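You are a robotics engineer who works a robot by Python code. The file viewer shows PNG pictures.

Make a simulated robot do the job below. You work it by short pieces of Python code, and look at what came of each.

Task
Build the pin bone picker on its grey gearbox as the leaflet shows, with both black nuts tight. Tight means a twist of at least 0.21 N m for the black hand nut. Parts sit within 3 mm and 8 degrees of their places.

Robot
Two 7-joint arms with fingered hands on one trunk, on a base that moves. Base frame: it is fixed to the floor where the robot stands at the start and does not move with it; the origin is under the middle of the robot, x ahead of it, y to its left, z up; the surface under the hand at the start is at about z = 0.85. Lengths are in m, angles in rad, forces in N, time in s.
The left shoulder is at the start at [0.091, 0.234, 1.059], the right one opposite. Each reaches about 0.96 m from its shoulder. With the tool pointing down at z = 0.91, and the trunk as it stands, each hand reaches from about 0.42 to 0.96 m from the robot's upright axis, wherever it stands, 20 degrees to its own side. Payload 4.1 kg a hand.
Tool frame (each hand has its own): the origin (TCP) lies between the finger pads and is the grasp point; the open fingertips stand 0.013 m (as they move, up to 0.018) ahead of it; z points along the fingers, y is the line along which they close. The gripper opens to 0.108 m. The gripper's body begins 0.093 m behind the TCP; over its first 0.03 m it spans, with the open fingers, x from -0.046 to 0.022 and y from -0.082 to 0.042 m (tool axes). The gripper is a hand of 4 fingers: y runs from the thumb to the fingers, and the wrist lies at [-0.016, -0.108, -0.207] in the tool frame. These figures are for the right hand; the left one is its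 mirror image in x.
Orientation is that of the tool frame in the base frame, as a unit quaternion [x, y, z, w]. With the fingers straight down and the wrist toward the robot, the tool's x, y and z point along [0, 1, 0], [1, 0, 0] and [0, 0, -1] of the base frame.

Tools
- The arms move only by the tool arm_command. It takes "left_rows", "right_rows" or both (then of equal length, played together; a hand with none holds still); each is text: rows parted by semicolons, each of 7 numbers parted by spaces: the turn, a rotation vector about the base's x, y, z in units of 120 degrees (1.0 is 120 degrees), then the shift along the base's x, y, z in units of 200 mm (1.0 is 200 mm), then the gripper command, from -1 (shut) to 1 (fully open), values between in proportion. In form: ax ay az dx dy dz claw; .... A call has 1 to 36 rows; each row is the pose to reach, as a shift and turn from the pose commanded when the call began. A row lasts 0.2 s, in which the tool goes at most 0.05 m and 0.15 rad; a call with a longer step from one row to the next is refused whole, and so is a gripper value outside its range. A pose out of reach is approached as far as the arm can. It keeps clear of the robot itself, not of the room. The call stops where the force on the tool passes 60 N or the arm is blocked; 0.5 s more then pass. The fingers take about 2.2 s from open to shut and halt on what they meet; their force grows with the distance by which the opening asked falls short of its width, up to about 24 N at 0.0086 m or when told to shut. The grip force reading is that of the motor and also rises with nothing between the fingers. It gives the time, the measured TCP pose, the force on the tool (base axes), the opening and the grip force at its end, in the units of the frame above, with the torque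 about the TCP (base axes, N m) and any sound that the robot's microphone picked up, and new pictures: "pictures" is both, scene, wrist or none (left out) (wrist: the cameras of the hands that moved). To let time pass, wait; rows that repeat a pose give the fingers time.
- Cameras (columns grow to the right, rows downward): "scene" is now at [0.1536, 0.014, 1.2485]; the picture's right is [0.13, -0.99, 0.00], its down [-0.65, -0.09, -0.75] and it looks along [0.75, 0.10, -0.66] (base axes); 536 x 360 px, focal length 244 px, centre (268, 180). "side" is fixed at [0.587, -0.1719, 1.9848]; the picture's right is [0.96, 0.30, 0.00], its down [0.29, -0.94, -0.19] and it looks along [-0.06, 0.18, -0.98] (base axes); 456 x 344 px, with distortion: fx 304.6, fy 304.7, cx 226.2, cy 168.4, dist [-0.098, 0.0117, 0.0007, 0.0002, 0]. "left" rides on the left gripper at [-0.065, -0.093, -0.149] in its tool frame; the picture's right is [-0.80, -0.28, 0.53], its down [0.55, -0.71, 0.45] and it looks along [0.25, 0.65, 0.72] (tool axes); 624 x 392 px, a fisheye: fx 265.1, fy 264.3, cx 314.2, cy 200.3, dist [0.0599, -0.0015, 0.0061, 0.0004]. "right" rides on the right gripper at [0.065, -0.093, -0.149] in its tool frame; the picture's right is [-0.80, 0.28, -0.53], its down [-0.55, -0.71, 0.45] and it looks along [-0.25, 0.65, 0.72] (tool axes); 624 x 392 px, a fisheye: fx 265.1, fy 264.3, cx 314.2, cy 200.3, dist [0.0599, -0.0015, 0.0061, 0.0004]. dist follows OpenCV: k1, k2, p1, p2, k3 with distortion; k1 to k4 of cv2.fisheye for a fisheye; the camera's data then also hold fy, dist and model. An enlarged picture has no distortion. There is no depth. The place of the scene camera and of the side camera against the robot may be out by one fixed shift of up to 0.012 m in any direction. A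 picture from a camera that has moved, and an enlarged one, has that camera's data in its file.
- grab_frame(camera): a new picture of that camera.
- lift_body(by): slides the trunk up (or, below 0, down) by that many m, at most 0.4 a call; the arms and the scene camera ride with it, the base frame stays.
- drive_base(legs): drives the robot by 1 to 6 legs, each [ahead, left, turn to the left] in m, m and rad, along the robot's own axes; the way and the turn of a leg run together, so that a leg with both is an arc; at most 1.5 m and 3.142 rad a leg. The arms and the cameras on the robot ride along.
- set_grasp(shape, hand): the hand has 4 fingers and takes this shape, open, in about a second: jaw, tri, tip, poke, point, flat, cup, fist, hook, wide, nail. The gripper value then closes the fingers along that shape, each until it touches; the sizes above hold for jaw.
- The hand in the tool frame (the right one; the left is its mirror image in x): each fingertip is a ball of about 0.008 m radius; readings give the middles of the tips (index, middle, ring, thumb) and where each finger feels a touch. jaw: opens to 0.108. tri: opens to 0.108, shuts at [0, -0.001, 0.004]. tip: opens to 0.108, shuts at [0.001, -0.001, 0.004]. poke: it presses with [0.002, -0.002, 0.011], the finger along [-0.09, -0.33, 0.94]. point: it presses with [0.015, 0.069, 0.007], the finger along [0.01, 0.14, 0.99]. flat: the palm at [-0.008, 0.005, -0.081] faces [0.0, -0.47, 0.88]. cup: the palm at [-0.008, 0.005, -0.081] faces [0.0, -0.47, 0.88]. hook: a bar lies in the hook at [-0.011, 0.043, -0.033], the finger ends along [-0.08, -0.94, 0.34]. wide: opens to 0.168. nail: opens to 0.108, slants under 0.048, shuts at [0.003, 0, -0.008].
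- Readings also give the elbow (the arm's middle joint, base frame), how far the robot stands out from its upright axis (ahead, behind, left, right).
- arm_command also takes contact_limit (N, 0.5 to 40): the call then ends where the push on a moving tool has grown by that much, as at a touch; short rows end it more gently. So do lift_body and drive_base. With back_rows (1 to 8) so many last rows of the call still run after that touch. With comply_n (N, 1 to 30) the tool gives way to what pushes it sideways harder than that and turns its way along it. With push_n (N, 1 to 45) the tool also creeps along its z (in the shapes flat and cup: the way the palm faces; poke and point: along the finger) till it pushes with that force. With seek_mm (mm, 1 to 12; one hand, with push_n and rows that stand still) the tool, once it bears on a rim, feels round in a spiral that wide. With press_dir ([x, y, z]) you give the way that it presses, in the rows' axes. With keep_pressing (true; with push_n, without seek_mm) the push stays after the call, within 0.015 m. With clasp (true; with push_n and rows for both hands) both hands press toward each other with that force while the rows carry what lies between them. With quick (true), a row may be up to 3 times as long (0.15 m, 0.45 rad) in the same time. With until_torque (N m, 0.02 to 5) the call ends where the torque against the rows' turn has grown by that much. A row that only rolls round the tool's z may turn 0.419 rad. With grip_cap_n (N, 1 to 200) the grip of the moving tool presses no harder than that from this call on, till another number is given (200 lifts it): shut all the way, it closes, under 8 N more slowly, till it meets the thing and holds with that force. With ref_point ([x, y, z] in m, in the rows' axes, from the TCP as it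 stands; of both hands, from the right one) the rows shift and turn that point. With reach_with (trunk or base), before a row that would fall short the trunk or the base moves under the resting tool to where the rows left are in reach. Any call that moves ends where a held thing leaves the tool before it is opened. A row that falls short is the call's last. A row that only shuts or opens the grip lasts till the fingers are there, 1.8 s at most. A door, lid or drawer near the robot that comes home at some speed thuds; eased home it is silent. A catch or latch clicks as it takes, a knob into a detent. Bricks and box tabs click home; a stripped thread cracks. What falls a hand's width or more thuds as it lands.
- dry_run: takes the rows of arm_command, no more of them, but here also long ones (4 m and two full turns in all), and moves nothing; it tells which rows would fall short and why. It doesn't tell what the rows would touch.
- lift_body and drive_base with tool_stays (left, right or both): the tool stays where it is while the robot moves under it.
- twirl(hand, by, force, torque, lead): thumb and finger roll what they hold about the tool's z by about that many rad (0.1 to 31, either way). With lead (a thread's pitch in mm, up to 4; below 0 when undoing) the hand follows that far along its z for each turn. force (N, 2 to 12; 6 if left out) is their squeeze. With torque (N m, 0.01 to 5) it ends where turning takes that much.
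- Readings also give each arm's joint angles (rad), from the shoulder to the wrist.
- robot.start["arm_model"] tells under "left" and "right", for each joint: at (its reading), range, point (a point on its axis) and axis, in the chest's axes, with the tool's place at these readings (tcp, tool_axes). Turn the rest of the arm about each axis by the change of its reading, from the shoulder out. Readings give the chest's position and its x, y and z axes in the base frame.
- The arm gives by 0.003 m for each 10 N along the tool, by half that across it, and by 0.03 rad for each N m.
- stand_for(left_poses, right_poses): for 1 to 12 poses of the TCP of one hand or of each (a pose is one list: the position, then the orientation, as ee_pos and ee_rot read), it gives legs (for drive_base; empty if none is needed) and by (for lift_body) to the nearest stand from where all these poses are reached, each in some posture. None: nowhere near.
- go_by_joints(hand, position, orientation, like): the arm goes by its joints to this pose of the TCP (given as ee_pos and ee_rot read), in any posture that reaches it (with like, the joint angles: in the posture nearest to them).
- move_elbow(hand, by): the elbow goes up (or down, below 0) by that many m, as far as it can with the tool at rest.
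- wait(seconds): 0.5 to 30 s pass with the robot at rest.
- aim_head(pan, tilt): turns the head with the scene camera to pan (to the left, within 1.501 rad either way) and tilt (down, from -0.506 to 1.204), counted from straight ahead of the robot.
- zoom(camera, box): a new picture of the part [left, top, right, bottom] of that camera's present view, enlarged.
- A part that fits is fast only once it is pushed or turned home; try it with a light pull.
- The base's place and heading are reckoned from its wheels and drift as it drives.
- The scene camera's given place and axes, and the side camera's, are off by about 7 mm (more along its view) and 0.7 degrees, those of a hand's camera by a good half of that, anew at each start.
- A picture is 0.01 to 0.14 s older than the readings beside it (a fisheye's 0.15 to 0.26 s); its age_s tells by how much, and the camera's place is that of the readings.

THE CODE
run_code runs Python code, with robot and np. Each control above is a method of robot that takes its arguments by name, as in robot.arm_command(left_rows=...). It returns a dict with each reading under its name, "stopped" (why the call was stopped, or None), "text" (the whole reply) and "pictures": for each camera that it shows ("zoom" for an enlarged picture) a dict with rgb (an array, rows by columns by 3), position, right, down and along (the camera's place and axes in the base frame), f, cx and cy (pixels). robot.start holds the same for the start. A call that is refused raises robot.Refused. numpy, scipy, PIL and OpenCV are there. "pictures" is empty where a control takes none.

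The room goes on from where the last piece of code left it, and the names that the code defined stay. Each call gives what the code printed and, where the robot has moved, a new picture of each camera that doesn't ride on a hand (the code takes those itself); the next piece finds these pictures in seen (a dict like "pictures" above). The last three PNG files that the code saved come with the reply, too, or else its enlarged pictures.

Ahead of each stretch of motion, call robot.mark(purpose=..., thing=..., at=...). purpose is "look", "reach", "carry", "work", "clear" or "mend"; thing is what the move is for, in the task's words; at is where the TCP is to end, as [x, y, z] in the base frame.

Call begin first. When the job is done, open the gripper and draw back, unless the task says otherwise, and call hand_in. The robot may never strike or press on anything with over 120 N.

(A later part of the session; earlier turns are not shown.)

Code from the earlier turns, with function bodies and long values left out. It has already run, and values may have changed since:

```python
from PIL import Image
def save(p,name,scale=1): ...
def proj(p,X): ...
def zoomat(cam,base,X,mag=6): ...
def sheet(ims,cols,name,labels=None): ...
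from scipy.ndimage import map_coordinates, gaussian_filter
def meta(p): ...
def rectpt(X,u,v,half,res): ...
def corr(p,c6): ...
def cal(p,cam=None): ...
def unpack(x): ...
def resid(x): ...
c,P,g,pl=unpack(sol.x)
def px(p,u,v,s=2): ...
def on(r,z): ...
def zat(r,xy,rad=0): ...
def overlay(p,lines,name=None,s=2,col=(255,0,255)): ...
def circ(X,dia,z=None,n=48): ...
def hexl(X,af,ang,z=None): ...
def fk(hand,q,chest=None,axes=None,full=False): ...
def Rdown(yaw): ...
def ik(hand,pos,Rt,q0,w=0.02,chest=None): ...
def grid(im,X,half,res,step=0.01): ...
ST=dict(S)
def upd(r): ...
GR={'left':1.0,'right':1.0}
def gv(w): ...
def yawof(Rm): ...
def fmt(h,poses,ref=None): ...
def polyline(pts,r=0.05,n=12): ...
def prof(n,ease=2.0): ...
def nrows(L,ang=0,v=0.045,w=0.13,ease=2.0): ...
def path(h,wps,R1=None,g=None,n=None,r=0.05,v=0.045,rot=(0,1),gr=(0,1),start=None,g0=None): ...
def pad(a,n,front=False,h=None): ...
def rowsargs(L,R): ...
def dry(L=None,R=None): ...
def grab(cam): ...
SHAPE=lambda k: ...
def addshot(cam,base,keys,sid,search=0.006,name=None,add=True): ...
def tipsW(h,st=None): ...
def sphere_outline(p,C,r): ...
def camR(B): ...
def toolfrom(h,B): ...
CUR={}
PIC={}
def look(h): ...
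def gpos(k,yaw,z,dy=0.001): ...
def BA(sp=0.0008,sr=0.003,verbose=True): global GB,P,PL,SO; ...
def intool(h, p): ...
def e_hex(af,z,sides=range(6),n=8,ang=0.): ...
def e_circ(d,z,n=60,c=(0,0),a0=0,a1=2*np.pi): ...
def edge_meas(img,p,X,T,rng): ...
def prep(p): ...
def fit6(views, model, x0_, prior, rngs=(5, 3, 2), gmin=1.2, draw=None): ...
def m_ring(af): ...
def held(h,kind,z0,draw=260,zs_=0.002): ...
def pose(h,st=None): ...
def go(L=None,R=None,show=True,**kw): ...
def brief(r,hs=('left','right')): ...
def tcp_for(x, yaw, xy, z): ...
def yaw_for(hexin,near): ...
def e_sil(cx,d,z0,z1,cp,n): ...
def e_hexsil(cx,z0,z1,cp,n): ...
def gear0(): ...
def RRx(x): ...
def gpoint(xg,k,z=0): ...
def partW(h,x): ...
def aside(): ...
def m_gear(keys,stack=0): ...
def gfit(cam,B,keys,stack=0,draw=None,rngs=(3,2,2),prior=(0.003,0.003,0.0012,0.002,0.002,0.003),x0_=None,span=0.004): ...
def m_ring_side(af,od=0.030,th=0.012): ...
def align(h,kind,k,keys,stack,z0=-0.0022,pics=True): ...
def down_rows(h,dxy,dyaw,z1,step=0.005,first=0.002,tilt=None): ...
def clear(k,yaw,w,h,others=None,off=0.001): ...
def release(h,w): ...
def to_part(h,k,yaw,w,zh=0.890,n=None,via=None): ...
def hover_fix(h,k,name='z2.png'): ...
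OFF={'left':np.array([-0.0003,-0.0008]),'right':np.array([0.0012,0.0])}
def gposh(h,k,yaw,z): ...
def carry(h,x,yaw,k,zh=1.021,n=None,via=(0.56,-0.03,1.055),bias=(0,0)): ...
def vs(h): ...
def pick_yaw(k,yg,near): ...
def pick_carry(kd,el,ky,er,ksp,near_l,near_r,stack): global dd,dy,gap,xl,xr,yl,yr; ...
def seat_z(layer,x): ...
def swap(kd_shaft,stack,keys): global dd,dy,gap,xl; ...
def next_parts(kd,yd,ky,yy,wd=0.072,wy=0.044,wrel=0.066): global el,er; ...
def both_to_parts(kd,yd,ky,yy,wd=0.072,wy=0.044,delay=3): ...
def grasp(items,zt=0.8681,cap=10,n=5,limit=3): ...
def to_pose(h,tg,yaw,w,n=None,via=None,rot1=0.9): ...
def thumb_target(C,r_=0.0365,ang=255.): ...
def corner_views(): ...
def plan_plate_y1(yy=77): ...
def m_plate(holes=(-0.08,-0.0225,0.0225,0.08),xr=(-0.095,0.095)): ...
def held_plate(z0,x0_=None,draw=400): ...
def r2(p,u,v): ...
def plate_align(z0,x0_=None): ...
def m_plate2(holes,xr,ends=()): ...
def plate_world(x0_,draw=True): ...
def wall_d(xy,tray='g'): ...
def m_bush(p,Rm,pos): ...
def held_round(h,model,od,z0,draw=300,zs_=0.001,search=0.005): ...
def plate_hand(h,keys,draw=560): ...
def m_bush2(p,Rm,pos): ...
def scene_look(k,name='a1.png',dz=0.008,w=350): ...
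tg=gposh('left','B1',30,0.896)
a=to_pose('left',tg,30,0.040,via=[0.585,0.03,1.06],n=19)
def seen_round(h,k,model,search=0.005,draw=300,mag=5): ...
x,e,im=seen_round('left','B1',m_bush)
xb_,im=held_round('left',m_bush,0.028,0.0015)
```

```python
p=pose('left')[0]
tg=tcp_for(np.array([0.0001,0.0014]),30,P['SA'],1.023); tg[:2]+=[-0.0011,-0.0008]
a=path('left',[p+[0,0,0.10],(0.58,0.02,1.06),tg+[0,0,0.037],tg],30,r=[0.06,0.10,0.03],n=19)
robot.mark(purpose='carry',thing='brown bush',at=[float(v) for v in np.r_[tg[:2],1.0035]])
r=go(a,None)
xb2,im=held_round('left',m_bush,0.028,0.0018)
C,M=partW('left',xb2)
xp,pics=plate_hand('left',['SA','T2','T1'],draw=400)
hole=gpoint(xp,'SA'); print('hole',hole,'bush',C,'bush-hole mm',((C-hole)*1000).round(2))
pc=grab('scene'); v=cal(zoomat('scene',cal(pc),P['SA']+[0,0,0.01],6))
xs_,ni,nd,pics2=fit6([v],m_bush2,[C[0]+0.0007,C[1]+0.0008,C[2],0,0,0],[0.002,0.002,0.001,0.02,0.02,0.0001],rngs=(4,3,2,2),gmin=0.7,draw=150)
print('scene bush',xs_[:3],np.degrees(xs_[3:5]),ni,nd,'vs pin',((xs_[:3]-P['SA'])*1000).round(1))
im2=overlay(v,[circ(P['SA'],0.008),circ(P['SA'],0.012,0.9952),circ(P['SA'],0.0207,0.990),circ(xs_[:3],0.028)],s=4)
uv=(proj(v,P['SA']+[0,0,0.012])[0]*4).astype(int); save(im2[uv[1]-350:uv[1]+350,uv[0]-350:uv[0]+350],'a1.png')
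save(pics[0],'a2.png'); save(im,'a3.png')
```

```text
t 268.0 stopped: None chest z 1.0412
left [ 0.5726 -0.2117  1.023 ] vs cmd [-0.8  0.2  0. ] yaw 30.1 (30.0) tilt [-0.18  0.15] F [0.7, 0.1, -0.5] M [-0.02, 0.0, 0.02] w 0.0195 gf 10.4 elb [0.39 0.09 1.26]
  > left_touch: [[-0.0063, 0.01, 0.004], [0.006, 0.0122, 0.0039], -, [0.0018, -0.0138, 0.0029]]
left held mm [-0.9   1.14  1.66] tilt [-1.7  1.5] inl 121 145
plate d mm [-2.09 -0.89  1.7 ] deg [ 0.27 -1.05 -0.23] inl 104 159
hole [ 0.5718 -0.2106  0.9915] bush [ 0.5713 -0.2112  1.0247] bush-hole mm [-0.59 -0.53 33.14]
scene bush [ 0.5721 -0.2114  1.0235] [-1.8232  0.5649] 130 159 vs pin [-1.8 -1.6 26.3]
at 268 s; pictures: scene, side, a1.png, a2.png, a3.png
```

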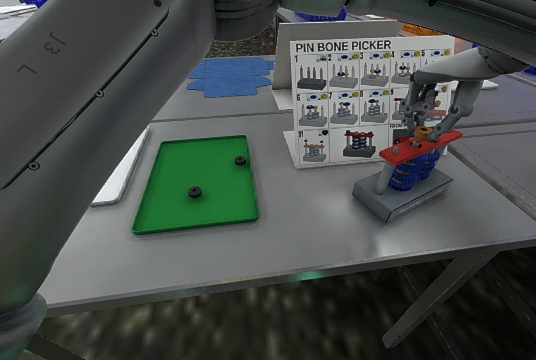

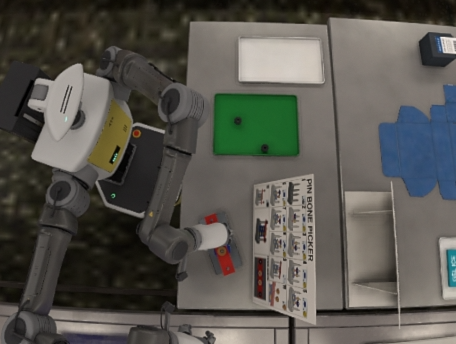

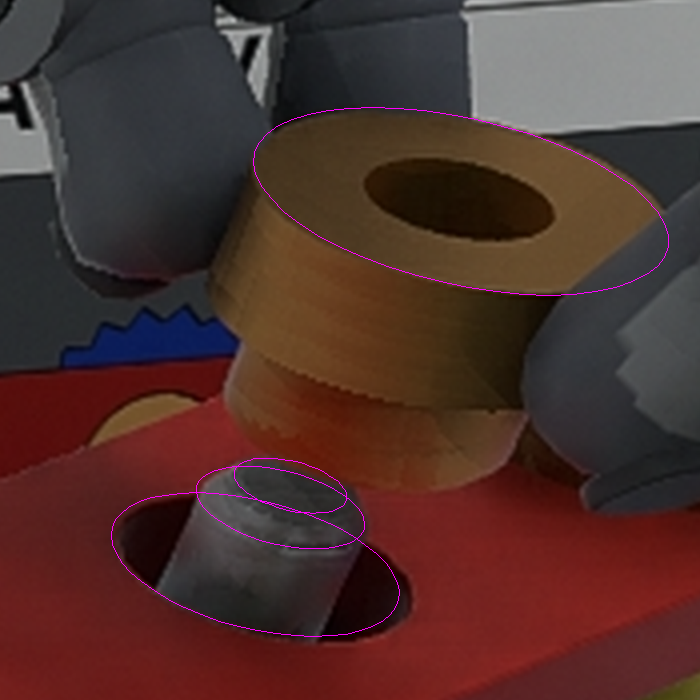

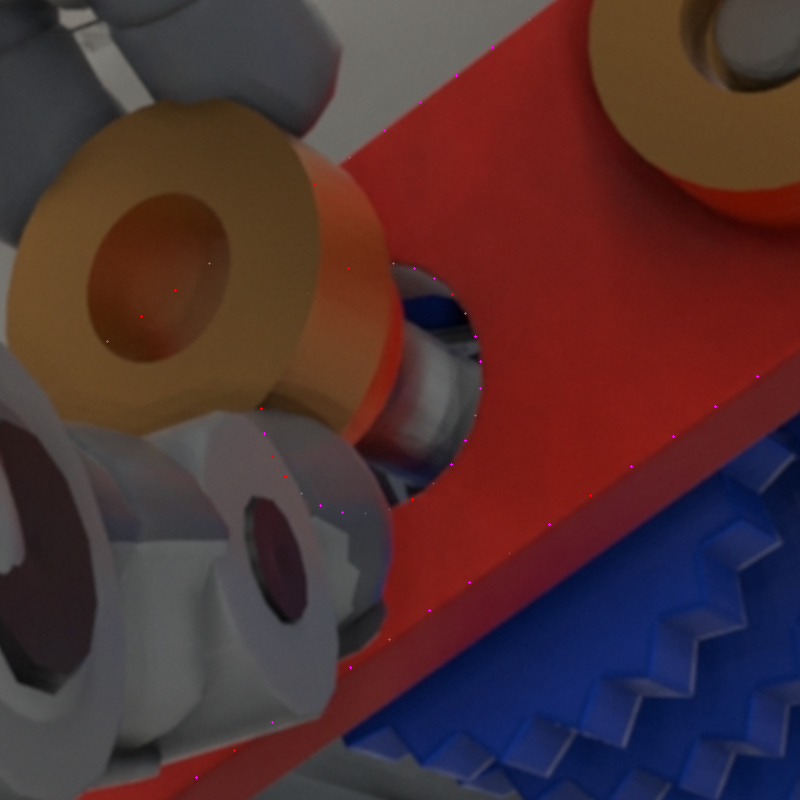

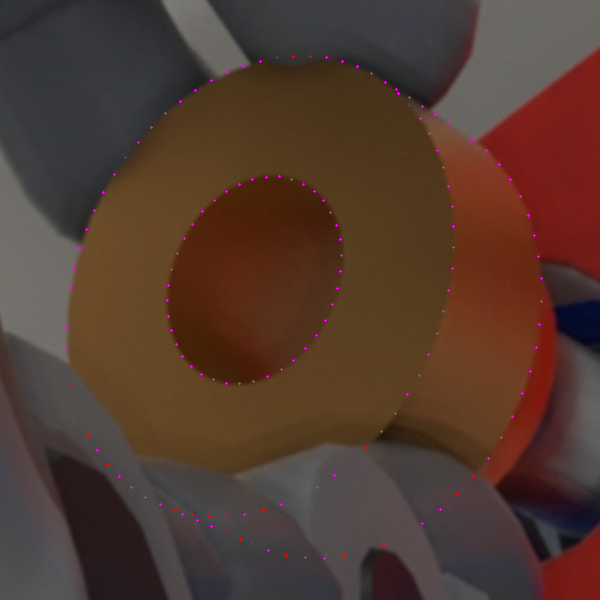

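```python
a=down_rows('left',np.array([0.0010,0.0019]),0,1.0037,step=0.004,first=0.003)
r=go(a,None,contact_limit=3)
v=scene_look('SA',dz=0.002)
xb3,im=held_round('left',m_bush,0.028,0.002)
save(zoomat('left',cal(PIC['left']),P['SA'],4),'a2.png',1.3)
```

```text
t 269.7 stopped: None chest z 1.0412
left [ 0.5739 -0.2119  1.0041] vs cmd [-0.5 -1.9  0.4] yaw 30.2 (30.0) tilt [-0.31 -0.02] F [0.5, -0.8, 0.3] M [0.0, -0.03, 0.02] w 0.0196 gf 10.4 elb [0.4  0.08 1.25]
  > left_touch: [[-0.007, 0.0107, 0.0052], [0.0068, 0.012, 0.0041], -, [0.0023, -0.0149, 0.003]]
left held mm [-1.02  1.08  1.53] tilt [-1.7  1. ] inl 110 143
at 270 s; pictures: scene, side, a1.png, a2.png
```

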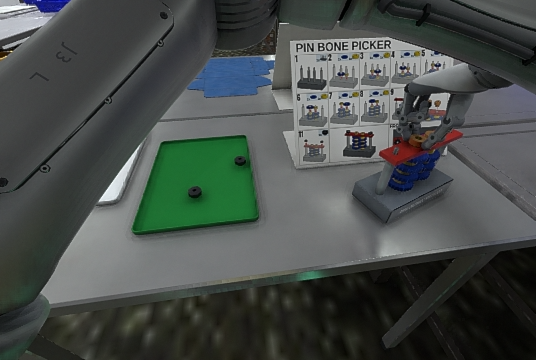

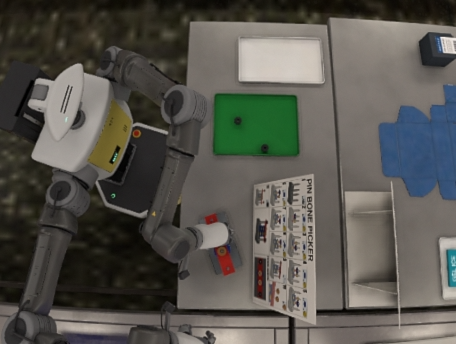

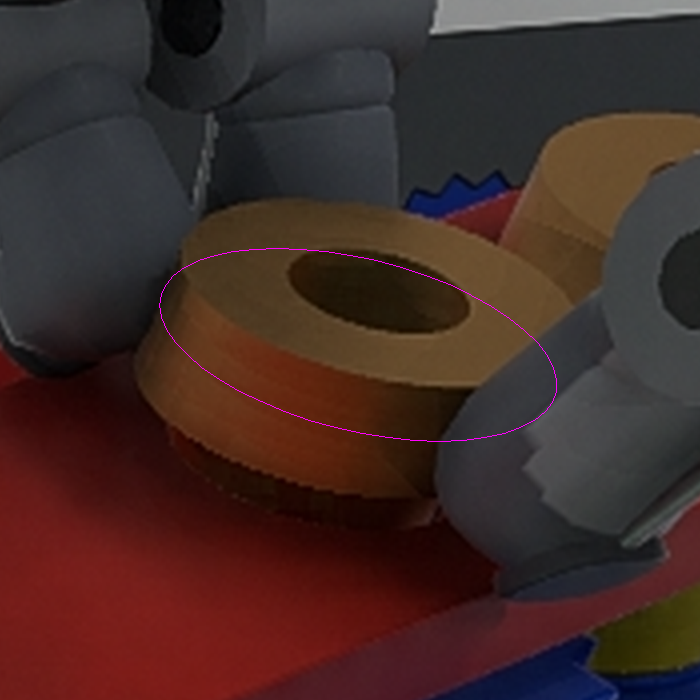

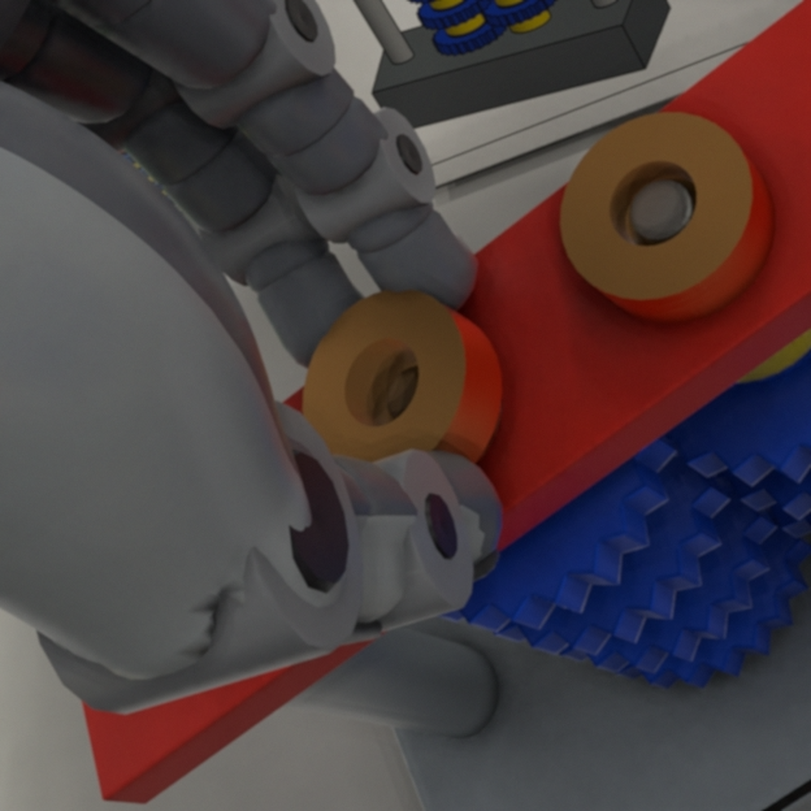

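```python
robot.mark(purpose='clear',thing='brown bush',at=[float(v) for v in pose('left')[0]])
r=release('left',0.042); brief(r,['left'])
v=scene_look('SA',dz=0.002)
save(zoomat('left',cal(PIC['left']),P['SA'],4),'a2.png',1.3)
pc=grab('scene')
# leaflet step 11 and the finished picture, from the left hand camera as it stands
save(PIC['left'],'a3.png',1.6)
```

```text
t 271.1 stopped: None chest z 1.0412
left [ 0.5738 -0.2119  1.0043] vs cmd [-0.6 -1.9  0.6] yaw 30.2 (30.0) tilt [-0.32 -0.03] F [0.18, -0.06, -0.22] M [0.02, 0.0, 0.02] w 0.0412 gf 0.1 elb [0.4  0.08 1.25]
at 271 s; pictures: scene, side, a1.png, a2.png, a3.png
```

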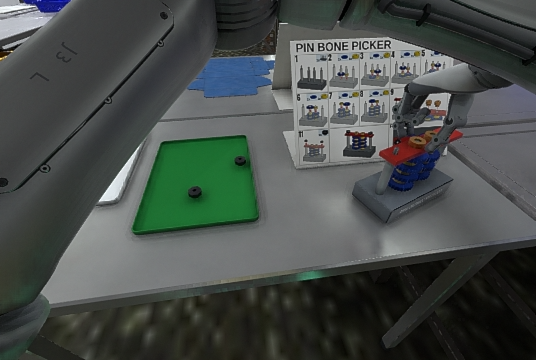

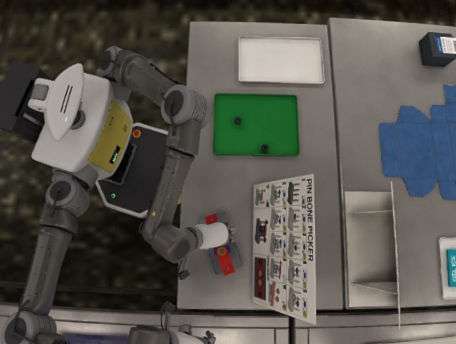

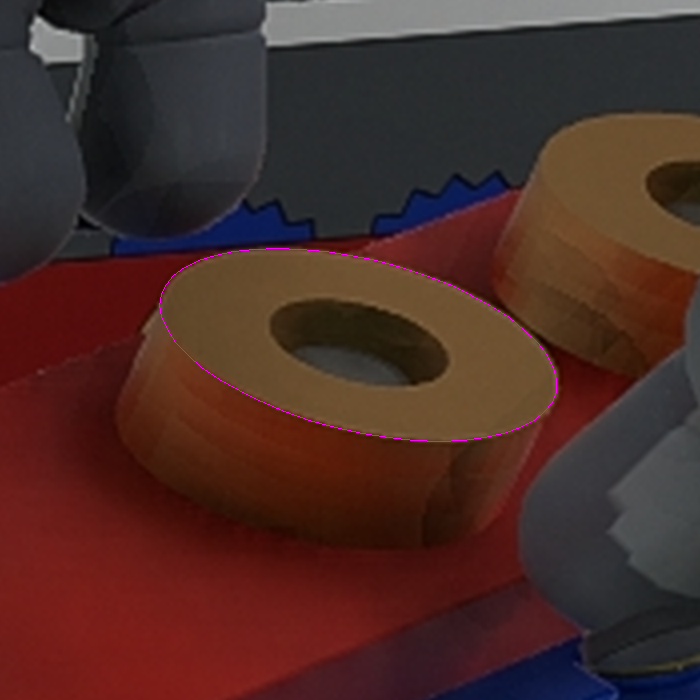

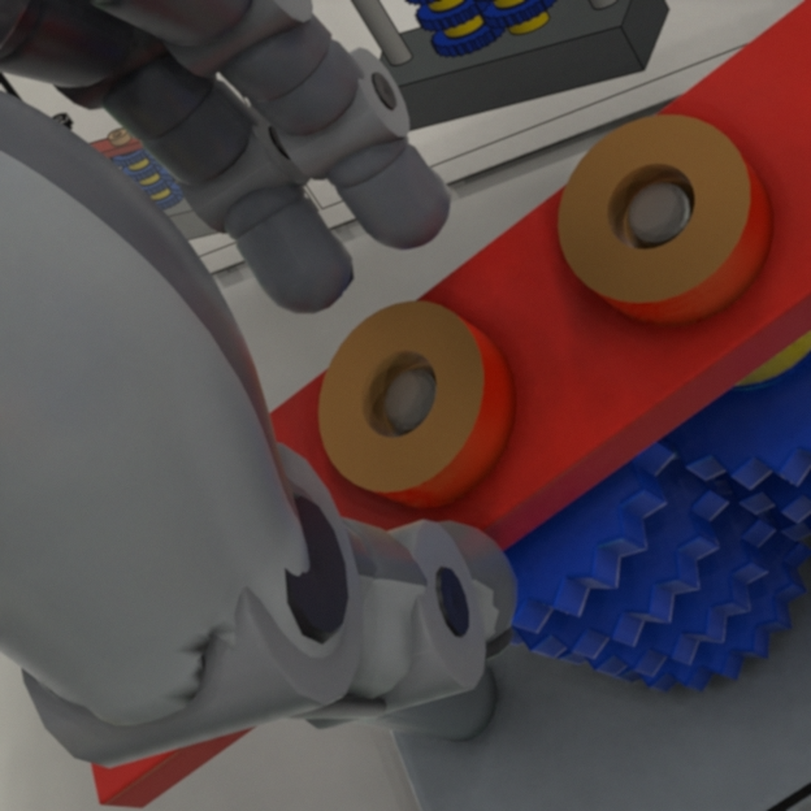

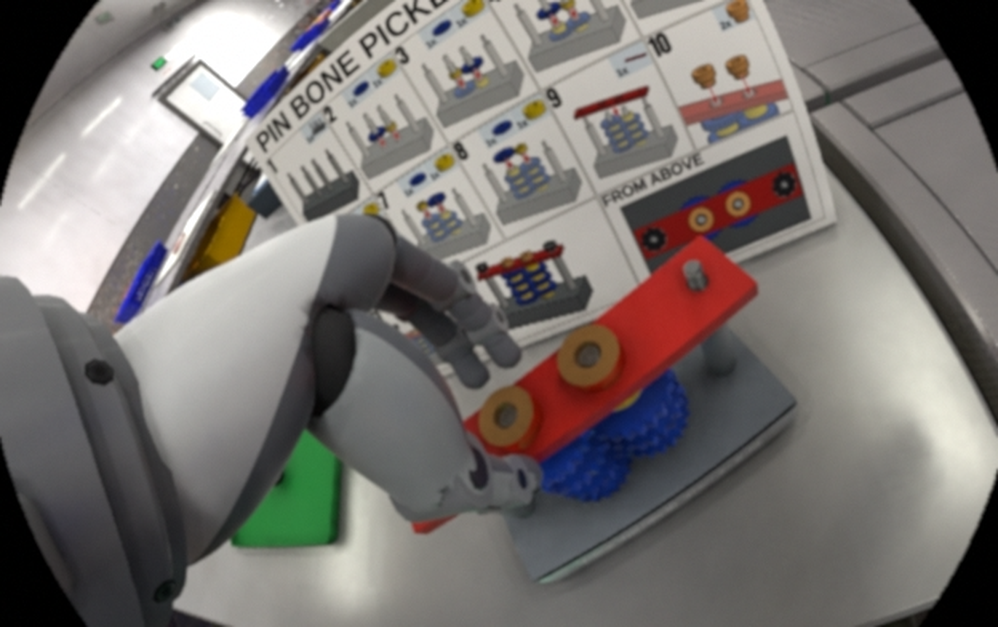

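```python
print(ST['left_joints'] if 'left_joints' in ST else [k for k in ST if k.startswith('left')])
for k in('T1','T2'):
    for yaw in(-60,-40,-20,0,20,40,60):
        a=path('left',[np.r_[pose('left')[0][:2],1.05],np.r_[P[k][:2],1.05],np.r_[P[k][:2],1.006]],yaw,n=16)
        t=robot.dry_run(**rowsargs(a,None))['text'].split('\n')[0]; print('left',k,yaw,t[:150])
ps=grab('side'); pc=grab('scene'); ims=[]
for cam,B in(('side',ps),('scene',pc)):
    for k in('N1','N2'):
        v=cal(zoomat(cam,cal(B),P[k],6)); v['rgb']=(255*(v['rgb']/255.)**0.55).astype(np.uint8)
        im=overlay(v,[circ(P[k],0.0086)],s=4)
        uv=(proj(v,P[k])[0]*4).astype(int); ims.append(im[uv[1]-220:uv[1]+220,uv[0]-220:uv[0]+220])
sheet(ims,2,'b1.png')
```

```text
['left_ee_pos', 'left_ee_rot', 'left_force', 'left_moment', 'left_width', 'left_grasp_force', 'left_shape', 'left_fingertips', 'left_joint angles', 'left_elbow', "left joints allow a turn about the tool's z of", 'left_mean force', 'left_touch']
left T1 -60 every row is in reach
left T1 -40 every row is in reach
left T1 -20 every row is in reach
left T1 0 every row is in reach
left T1 20 every row is in reach
left T1 40 every row is in reach
left T1 60 every row is in reach
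left T2 -60 every row is in reach
left T2 -40 every row is in reach
left T2 -20 every row is in reach
left T2 0 every row is in reach
left T2 20 left hand would fall short: row 11, 12, 13, 14, 15, 16 (row 11: the arm would meet the robot's body; short by 0.011 m and 0.017 rad; the last pose is 
left T2 40 left hand would fall short: row 7, 9, 10, 11, 12, 13, 14, 15, 16 (row 7: the arm would meet the robot's body; short by 0.009 m and 0.017 rad; no clear
left T2 60 left hand would fall short: row 6, 8, 9, 10, 11, 12, 13, 14, 15, 16 (row 6: the arm would meet the robot's body; short by 0.009 m and 0.035 rad; no cl
at 271 s; pictures: scene, side, b1.png
```

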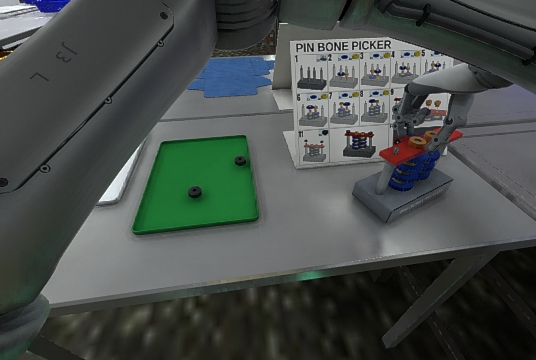

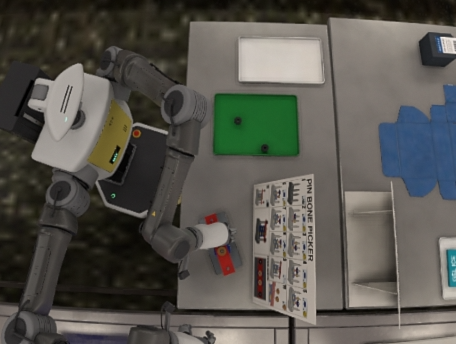

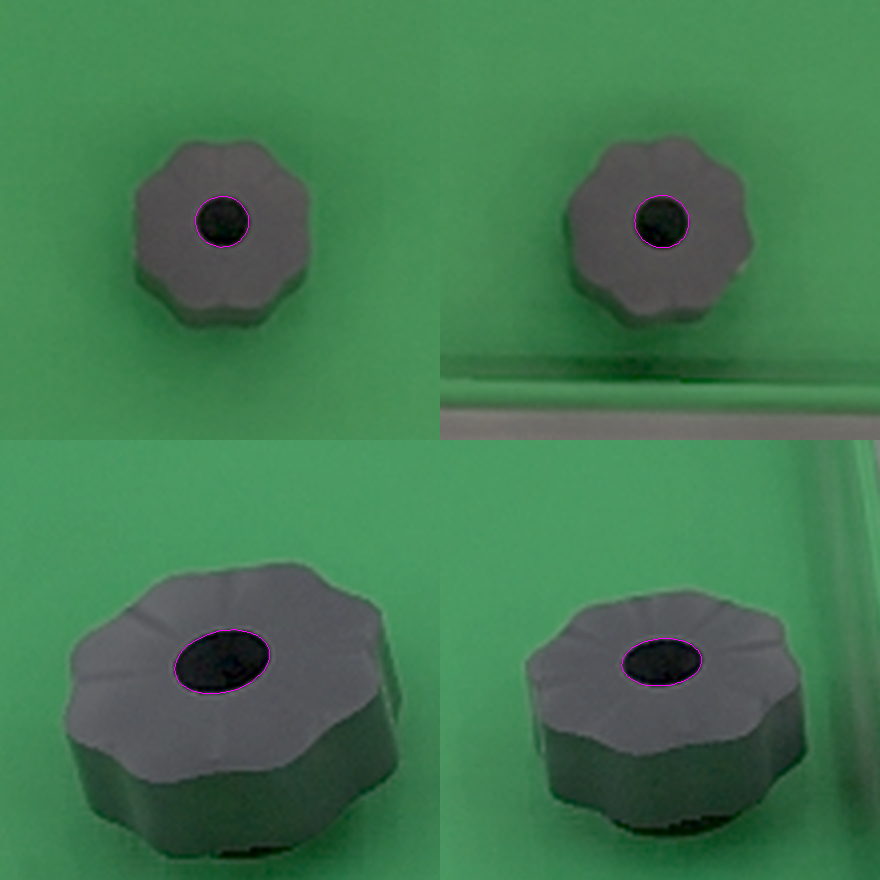

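```python
def nut_outline(r0,a,z,n=96,a0=0,a1=2*np.pi):
    t=np.linspace(a0,a1,n,endpoint=False); r=r0-a*np.cos(8*t); dr=8*a*np.sin(8*t)   # hollow at angle 0
    X=np.stack([r*np.cos(t),r*np.sin(t),0*t+z],1); T=np.stack([dr*np.cos(t)-r*np.sin(t),dr*np.sin(t)+r*np.cos(t),0*t],1)
    return X,T/np.linalg.norm(T,axis=1)[:,None]
NUT=dict(r0=0.0143,a=0.0007,h=0.011)
def m_nut(p,Rm,pos):
    cp=Rm.T@(p['position']-pos); a0=np.arctan2(cp[1],cp[0])
    a=[e_circ(0.0086,0,30),nut_outline(NUT['r0'],NUT['a'],0),nut_outline(NUT['r0'],NUT['a'],-NUT['h'],36,a0-1.2,a0+1.2)]
    return np.vstack([i[0] for i in a]),np.vstack([i[1] for i in a])
def bright(v,g=0.55):
    v=dict(v); v['rgb']=(255*(v['rgb']/255.)**g).astype(np.uint8); return v
NV={k:[bright(cal(zoomat(c,cal(B),P[k],6))) for c,B in(('side',ps),('scene',pc))] for k in('N1','N2')}
for r0,a_,h_ in[(0.0143,0.0007,0.011),(0.0141,0.0009,0.011),(0.0145,0.0005,0.011),(0.0143,0.0007,0.012),(0.0143,0.0007,0.010)]:
    NUT.update(r0=r0,a=a_,h=h_); out=[]
    for k,y0 in(('N1',17),('N2',34.5)):
        x,ni,nd,pics=fit6(NV[k],m_nut,np.r_[P[k],0,0,np.radians(y0)],[0.002,0.002,0.001,0.002,0.002,0.1],rngs=(3,2,2),gmin=0.6,draw=120)
        out.append((k,((x[:3]-P[k])*1000).round(1),round(np.degrees(x[5]),1),ni,nd))
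    print(r0,a_,h_,out)
NUT.update(r0=0.0143,a=0.0007,h=0.011)
ims=[]
for k,y0 in(('N1',17),('N2',34.5)):
    x,ni,nd,pics=fit6(NV[k],m_nut,np.r_[P[k],0,0,np.radians(y0)],[0.002,0.002,0.001,0.002,0.002,0.1],rngs=(3,2,2),gmin=0.6,draw=110); ims+=[np.array(Image.fromarray(i).resize((440,440),Image.LANCZOS)) for i in pics]
sheet(ims,2,'b2.png'); print(ST["left joints allow a turn about the tool's z of"])
```

```text
0.0143 0.0007 0.011 [('N1', array([ 0.1,  0.1, -1. ]), np.float64(17.9), 254, 324), ('N2', array([-0.1, -0.1, -0.9]), np.float64(25.2), 252, 324)]
0.0141 0.0009 0.011 [('N1', array([ 0.1,  0.1, -0.9]), np.float64(17.8), 205, 324), ('N2', array([-0.2, -0.1, -0.9]), np.float64(25.1), 209, 324)]
0.0145 0.0005 0.011 [('N1', array([ 0.1,  0.1, -1. ]), np.float64(18.1), 261, 324), ('N2', array([-0.1, -0.1, -1. ]), np.float64(25.4), 263, 324)]
0.0143 0.0007 0.012 [('N1', array([ 0.1,  0.1, -1.1]), np.float64(18.2), 242, 324), ('N2', array([-0.1, -0.1, -0.9]), np.float64(25.2), 255, 324)]
0.0143 0.0007 0.01 [('N1', array([ 0.1,  0. , -1.1]), np.float64(18.3), 275, 324), ('N2', array([-0.2, -0.2, -0.9]), np.float64(25.0), 261, 324)]
[3.142, -0.349]
at 271 s; pictures: b2.png
```

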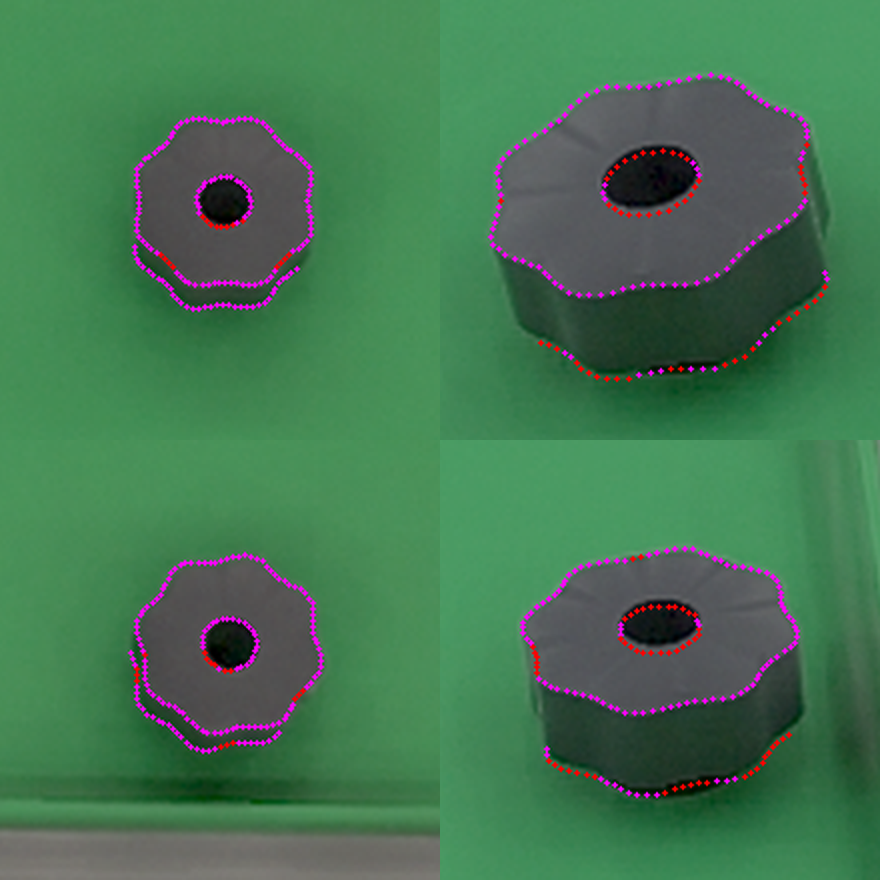

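```python
NUT.update(r0=0.0144,a=0.0006,h=0.010)
def m_nut(p,Rm,pos):
    cp=Rm.T@(p['position']-pos); a0=np.arctan2(cp[1],cp[0])
    a=[e_circ(0.0086,0.001,30),nut_outline(NUT['r0'],NUT['a'],0),nut_outline(NUT['r0'],NUT['a'],-NUT['h'],36,a0-1.2,a0+1.2)]
    return np.vstack([i[0] for i in a]),np.vstack([i[1] for i in a])
P['N1']=np.array([0.5144,0.2306,0.870]); P['N2']=np.array([0.6436,0.1565,0.870]); NY={'N1':18.,'N2':25.}
tg=tcp_for(np.array([0.,0.0005]),18,P['N1'],0.902); tg[:2]+=[0.0,-0.001]
a=to_pose('left',tg,18,0.046,via=[0.535,0.02,1.055],n=18)
r=dry(a)
if 'every row' in r['text']:
    robot.mark(purpose='reach',thing='black hand nut',at=[float(tg[0]),float(tg[1]),0.869])
    r=go(a,None)
    r=upd(robot.set_grasp(shape='tip',hand='left')); GR['left']=1; look('left'); brief(r,['left']); print(r['left_fingertips'])
    save(PIC['left'],'a1.png',1.6)
```

```text
left hand would fall short: row 15, 16, 17, 18 (row 15: joint 4, 6 at its end (1 is at the shoulder); short by 0.012 m and 0.0 rad; another posture of the arm reaches the last pose; with reach_with the robot looks for a place from which the rows are in reach)
left fingertips at the last pose, as now bent (base frame): [[0.544, 0.229, 0.897], [0.537, 0.248, 0.898], [0.498, 0.253, 0.962], [0.485, 0.222, 0.899]]
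at 271 s; pictures: scene, side
```

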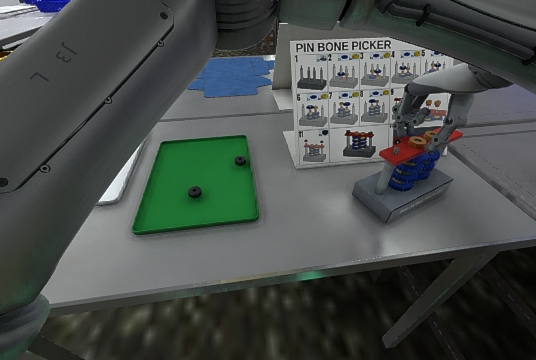

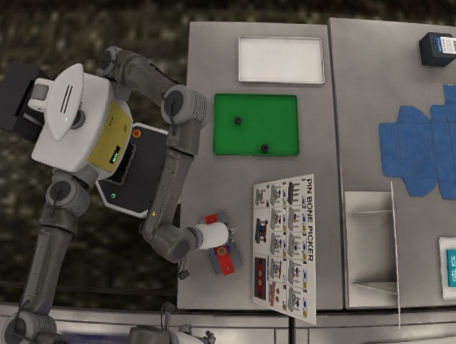

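```python
for yaw in(-27,-72):
    tg=tcp_for(np.array([0.,0.0005]),yaw,P['N1'],0.902)
    a=to_pose('left',tg,yaw,0.046,via=[0.535,0.02,1.055],n=18)
    b=a+[(np.r_[tg[:2],0.869],a[-1][1],0)]
    print(yaw,robot.dry_run(**rowsargs(b,None))['text'].split('\n')[0][:250])
```

```text
-27 every row is in reach
-72 every row is in reach
at 271 s; pictures: scene, side
```

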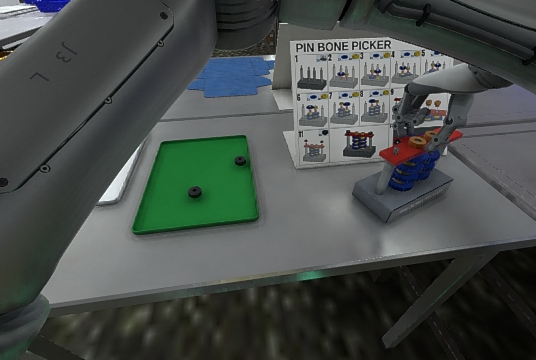

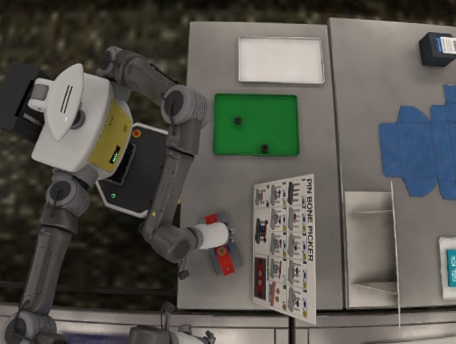

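```python
NY['N1']=-27.
tg=tcp_for(np.array([0.,0.0005]),-27,P['N1'],0.902); tg[:2]+=[0.0,-0.001]
a=to_pose('left',tg,-27,0.060,via=[0.535,0.02,1.055],n=19)
robot.mark(purpose='reach',thing='black hand nut',at=[float(tg[0]),float(tg[1]),0.869])
r=go(a,None)
r=upd(robot.set_grasp(shape='tip',hand='left')); GR['left']=1; look('left'); brief(r,['left']); print(r['left_fingertips'])
def seen_nut(h,k,draw=300,search=0.005):
    q=bright(cal(zoomat(h,cal(PIC[h]),P[k],5))); X0=P[k]; Rz=RRx(np.r_[0,0,0,0,0,np.radians(NY[k])])
    img=np.stack([gaussian_filter(q['rgb'][...,c].astype(float),1.5) for c in range(3)],-1); gy,gx=np.gradient(img,axis=(0,1))
    X,T=m_nut(q,Rz,X0); X=X@Rz.T+X0; T=T@Rz.T; uv=proj(q,X); t=proj(q,X+T*1e-4)-uv; t/=np.linalg.norm(t,axis=1)[:,None]
    st=np.arange(-search,search+1e-9,0.0002); D=np.array([[a,b,0] for a in st for b in st])
    U=np.clip(np.rint(proj(q,(X[None]+D[:,None]).reshape(-1,3))).astype(int),0,q['rgb'].shape[0]-1); tt=np.tile(t,(len(D),1))
    gn=np.linalg.norm(gx[U[:,1],U[:,0]]*tt[:,1:2]-gy[U[:,1],U[:,0]]*tt[:,0:1],axis=1); d0=D[np.tanh(gn/2).reshape(len(D),-1).sum(1).argmax()]
    x,ni,nd,pics=fit6([q],m_nut,np.r_[X0+d0,0,0,np.radians(NY[k])],[0.003,0.003,0.0007,0.003,0.003,0.05],rngs=(5,3,2),gmin=0.6,draw=draw)
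    e=(x[:3]-X0)[:2]-vs(h)[:2]
    print(h,k,'seen-nominal mm',((x[:3]-X0)*1000).round(1),'yaw',np.degrees(x[5]).round(1),'correction',(e*1000).round(1),'inl',ni,nd)
    return x,e,pics[0]
x,e,im=seen_nut('left','N1'); save(im,'a2.png')
save(PIC['left'],'a1.png',1.6)
```

```text
t 275.8 stopped: None chest z 1.0377
left [0.5129 0.2297 0.9018] vs cmd [-1.2  0.5 -0.2] yaw -26.8 (-27.0) tilt [0.   0.19] F [-0.2, 0.3, 0.5] M [0.01, -0.03, -0.02] w 0.0592 gf 0.1 elb [0.25 0.59 1.02]
t 276.6 stopped: None chest z 1.038
left [0.513  0.2296 0.9016] vs cmd [-1.2  0.5 -0.4] yaw -26.9 (-27.0) tilt [-0.02  0.21] F [-0.8, 0.9, 0.8] M [0.03, -0.02, 0.01] w 0.104 gf 0.1 elb [0.25 0.58 1.03]
[[-0.0019, 0.0602, 0.0042], [0.0105, -0.0041, -0.0452], [0.0269, -0.0087, -0.0596], [0.0068, -0.0608, 0.0022]]
left N1 seen-nominal mm [-1.   0.1  1.8] yaw -27.0 correction [ 0.2 -0.3] inl 155 162
at 277 s; pictures: scene, side, a2.png, a1.png
```

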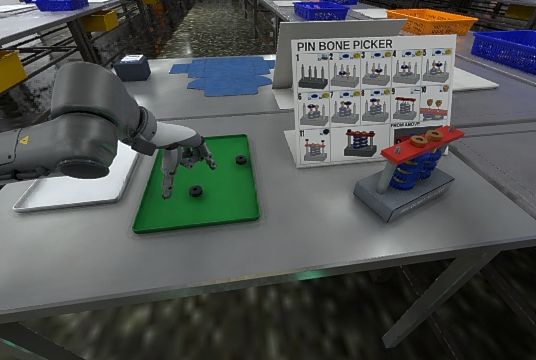

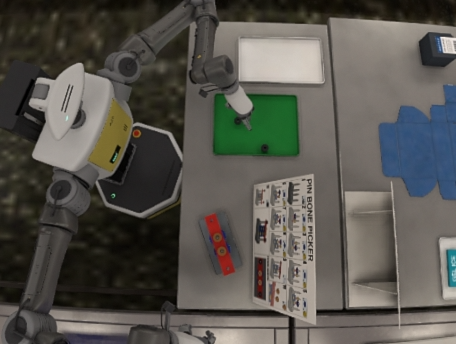

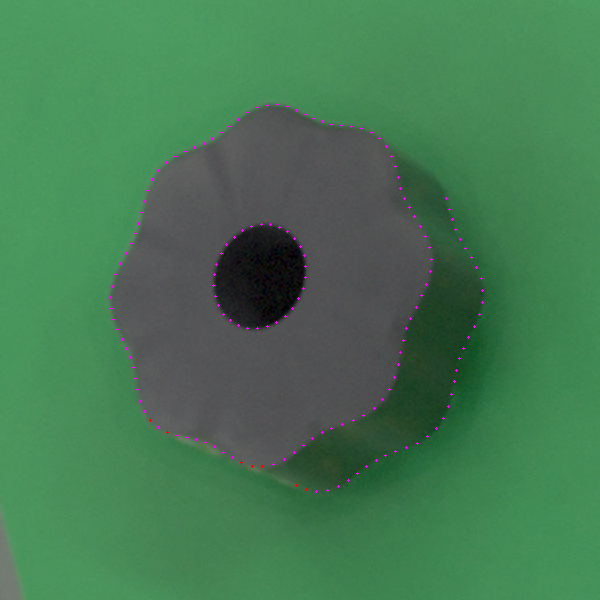

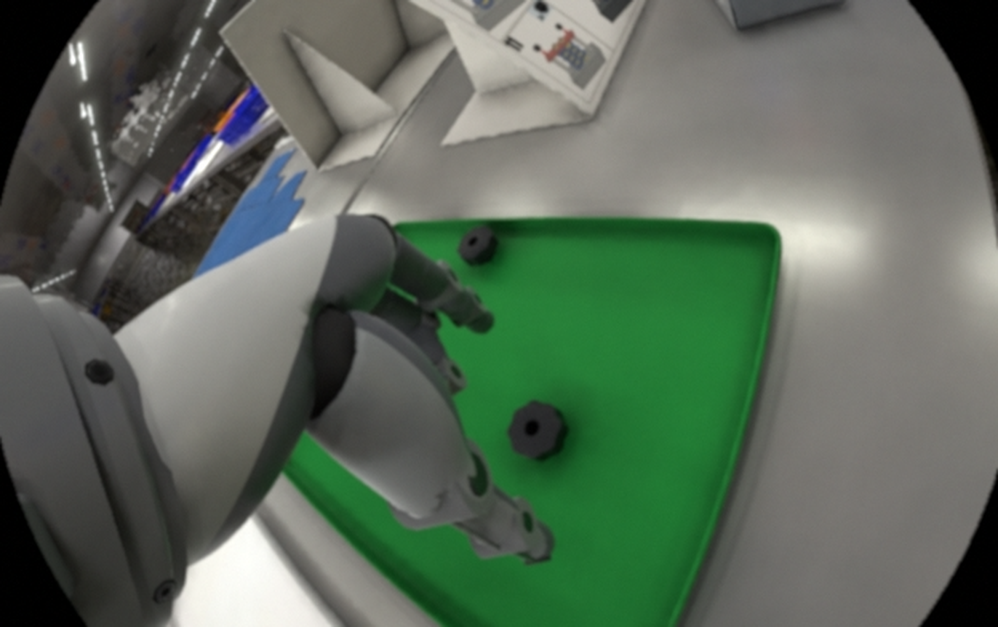

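```python
OFF['left']=np.array([-0.0003,0.0004])
p,Rm=pose('left'); tg=gposh('left','N1',-27,0.8692); tg[:2]+=e+0.35*vs('left')[:2]+[0.0003,0]
n=8; a=[(np.r_[p[:2]+(tg[:2]-p[:2])*min(1,(i+1)/2),p[2]+(tg[2]-p[2])*(i+1)/n],Rm,1+(gv(0.040)-1)*min(1,(i+1)/7)) for i in range(n)]
r=go(a,None,contact_limit=3); print(r['left_fingertips'])
def held_nut(h,z0=0.002,yaw0=0,draw=300,search=0.005,zs_=0.001):
    q=bright(intool(h,zoomat(h,cal(PIC[h]),CUR[h][0],6)))
    img=np.stack([gaussian_filter(q['rgb'][...,c].astype(float),1.5) for c in range(3)],-1); gy,gx=np.gradient(img,axis=(0,1))
    best=None; X0=np.array([0,0,z0]); st=np.arange(-search,search+1e-9,0.0003); D=np.array([[a,b,0] for a in st for b in st])
    for yw in (np.atleast_1d(yaw0)):
        Rz=RRx(np.r_[0,0,0,0,0,np.radians(yw)]); X,T=m_nut(q,Rz,X0); X=X@Rz.T+X0; T=T@Rz.T; uv=proj(q,X); t=proj(q,X+T*1e-4)-uv; t/=np.linalg.norm(t,axis=1)[:,None]
        U=np.clip(np.rint(proj(q,(X[None]+D[:,None]).reshape(-1,3))).astype(int),0,q['rgb'].shape[0]-1); tt=np.tile(t,(len(D),1))
        gn=np.linalg.norm(gx[U[:,1],U[:,0]]*tt[:,1:2]-gy[U[:,1],U[:,0]]*tt[:,0:1],axis=1); s=np.tanh(gn/2).reshape(len(D),-1).sum(1)
        if best is None or s.max()>best[0]: best=(s.max(),D[s.argmax()],yw)
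    x,ni,nd,pics=fit6([q],m_nut,np.r_[X0+best[1],0,0,np.radians(best[2])],[0.003,0.003,zs_,0.05,0.05,0.1],rngs=(5,3,2),gmin=0.6,draw=draw)
    print(h,'nut in hand mm',(x[:3]*1000).round(2),'tilt',np.degrees(x[3:5]).round(1),'yaw',np.degrees(x[5]).round(1),'inl',ni,nd)
    return x,pics[0]
xn,im=held_nut('left',draw=450); save(im,'a1.png')
```

```text
t 278.8 stopped: None chest z 1.038
left [0.5158 0.2294 0.8688] vs cmd [ 1.2 -0.6 -0.4] yaw -26.9 (-27.0) tilt [0.01 0.23] F [-0.1, -0.2, 0.3] M [-0.01, 0.0, -0.02] w 0.0437 gf 5.6 elb [0.25 0.58 1.01]
[[0.0003, 0.0289, 0.0031], [0.0097, -0.0042, -0.0516], [0.0269, -0.0087, -0.0596], [0.0025, -0.0302, 0.0028]]
left nut in hand mm [-1.46 -0.6   1.8 ] tilt [-0.  -0.3] yaw -0.1 inl 151 162
at 279 s; pictures: scene, side, a1.png
```

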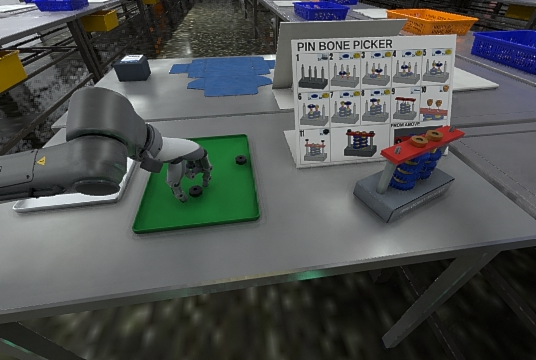

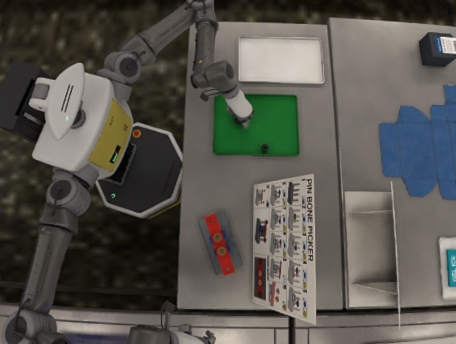

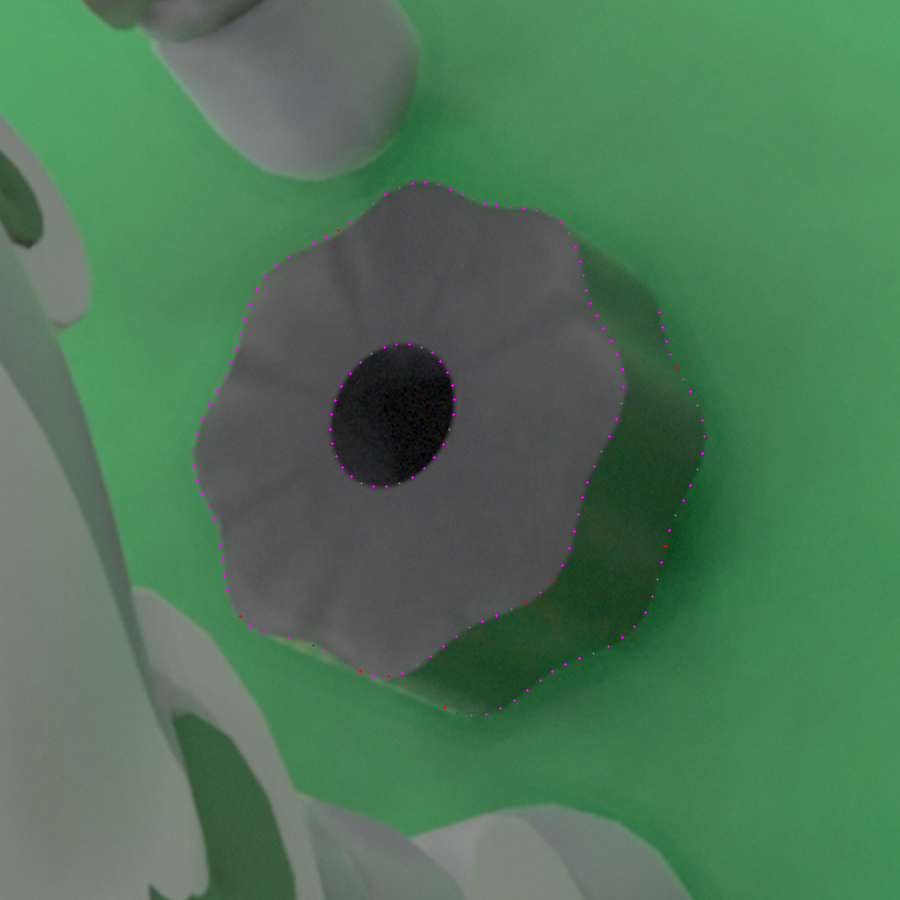

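```python
p,Rm=pose('left'); f_=Rm[:,1]; l_=Rm[:,0]
q=p-0.0008*f_-0.0014*l_
r=go([(q,Rm,gv(0.035)),(q,Rm,-1)],None,grip_cap_n=8); print(r['left_fingertips'])
xn,im=held_nut('left',draw=450); save(im,'a1.png')
```

```text
t 280.4 stopped: None chest z 1.0406
left [0.5128 0.2296 0.8702] vs cmd [-0.4  0.5  1. ] yaw -26.9 (-27.0) tilt [-0.02  0.33] F [0.6, 0.1, -0.5] M [0.0, 0.02, -0.03] w 0.0225 gf 8.2 elb [0.25 0.58 0.99]
  > left_touch: [[-0.0001, 0.0124, 0.0053], -, -, [0.0007, -0.0157, 0.0034]]
[[0.0001, 0.0168, 0.005], [0.009, -0.0026, -0.0567], [0.0269, -0.0069, -0.0653], [0.0013, -0.0218, 0.0033]]
left nut in hand mm [-2.17  0.61  2.54] tilt [-0.5 -0.2] yaw -2.1 inl 121 143
at 280 s; pictures: scene, side, a1.png
```

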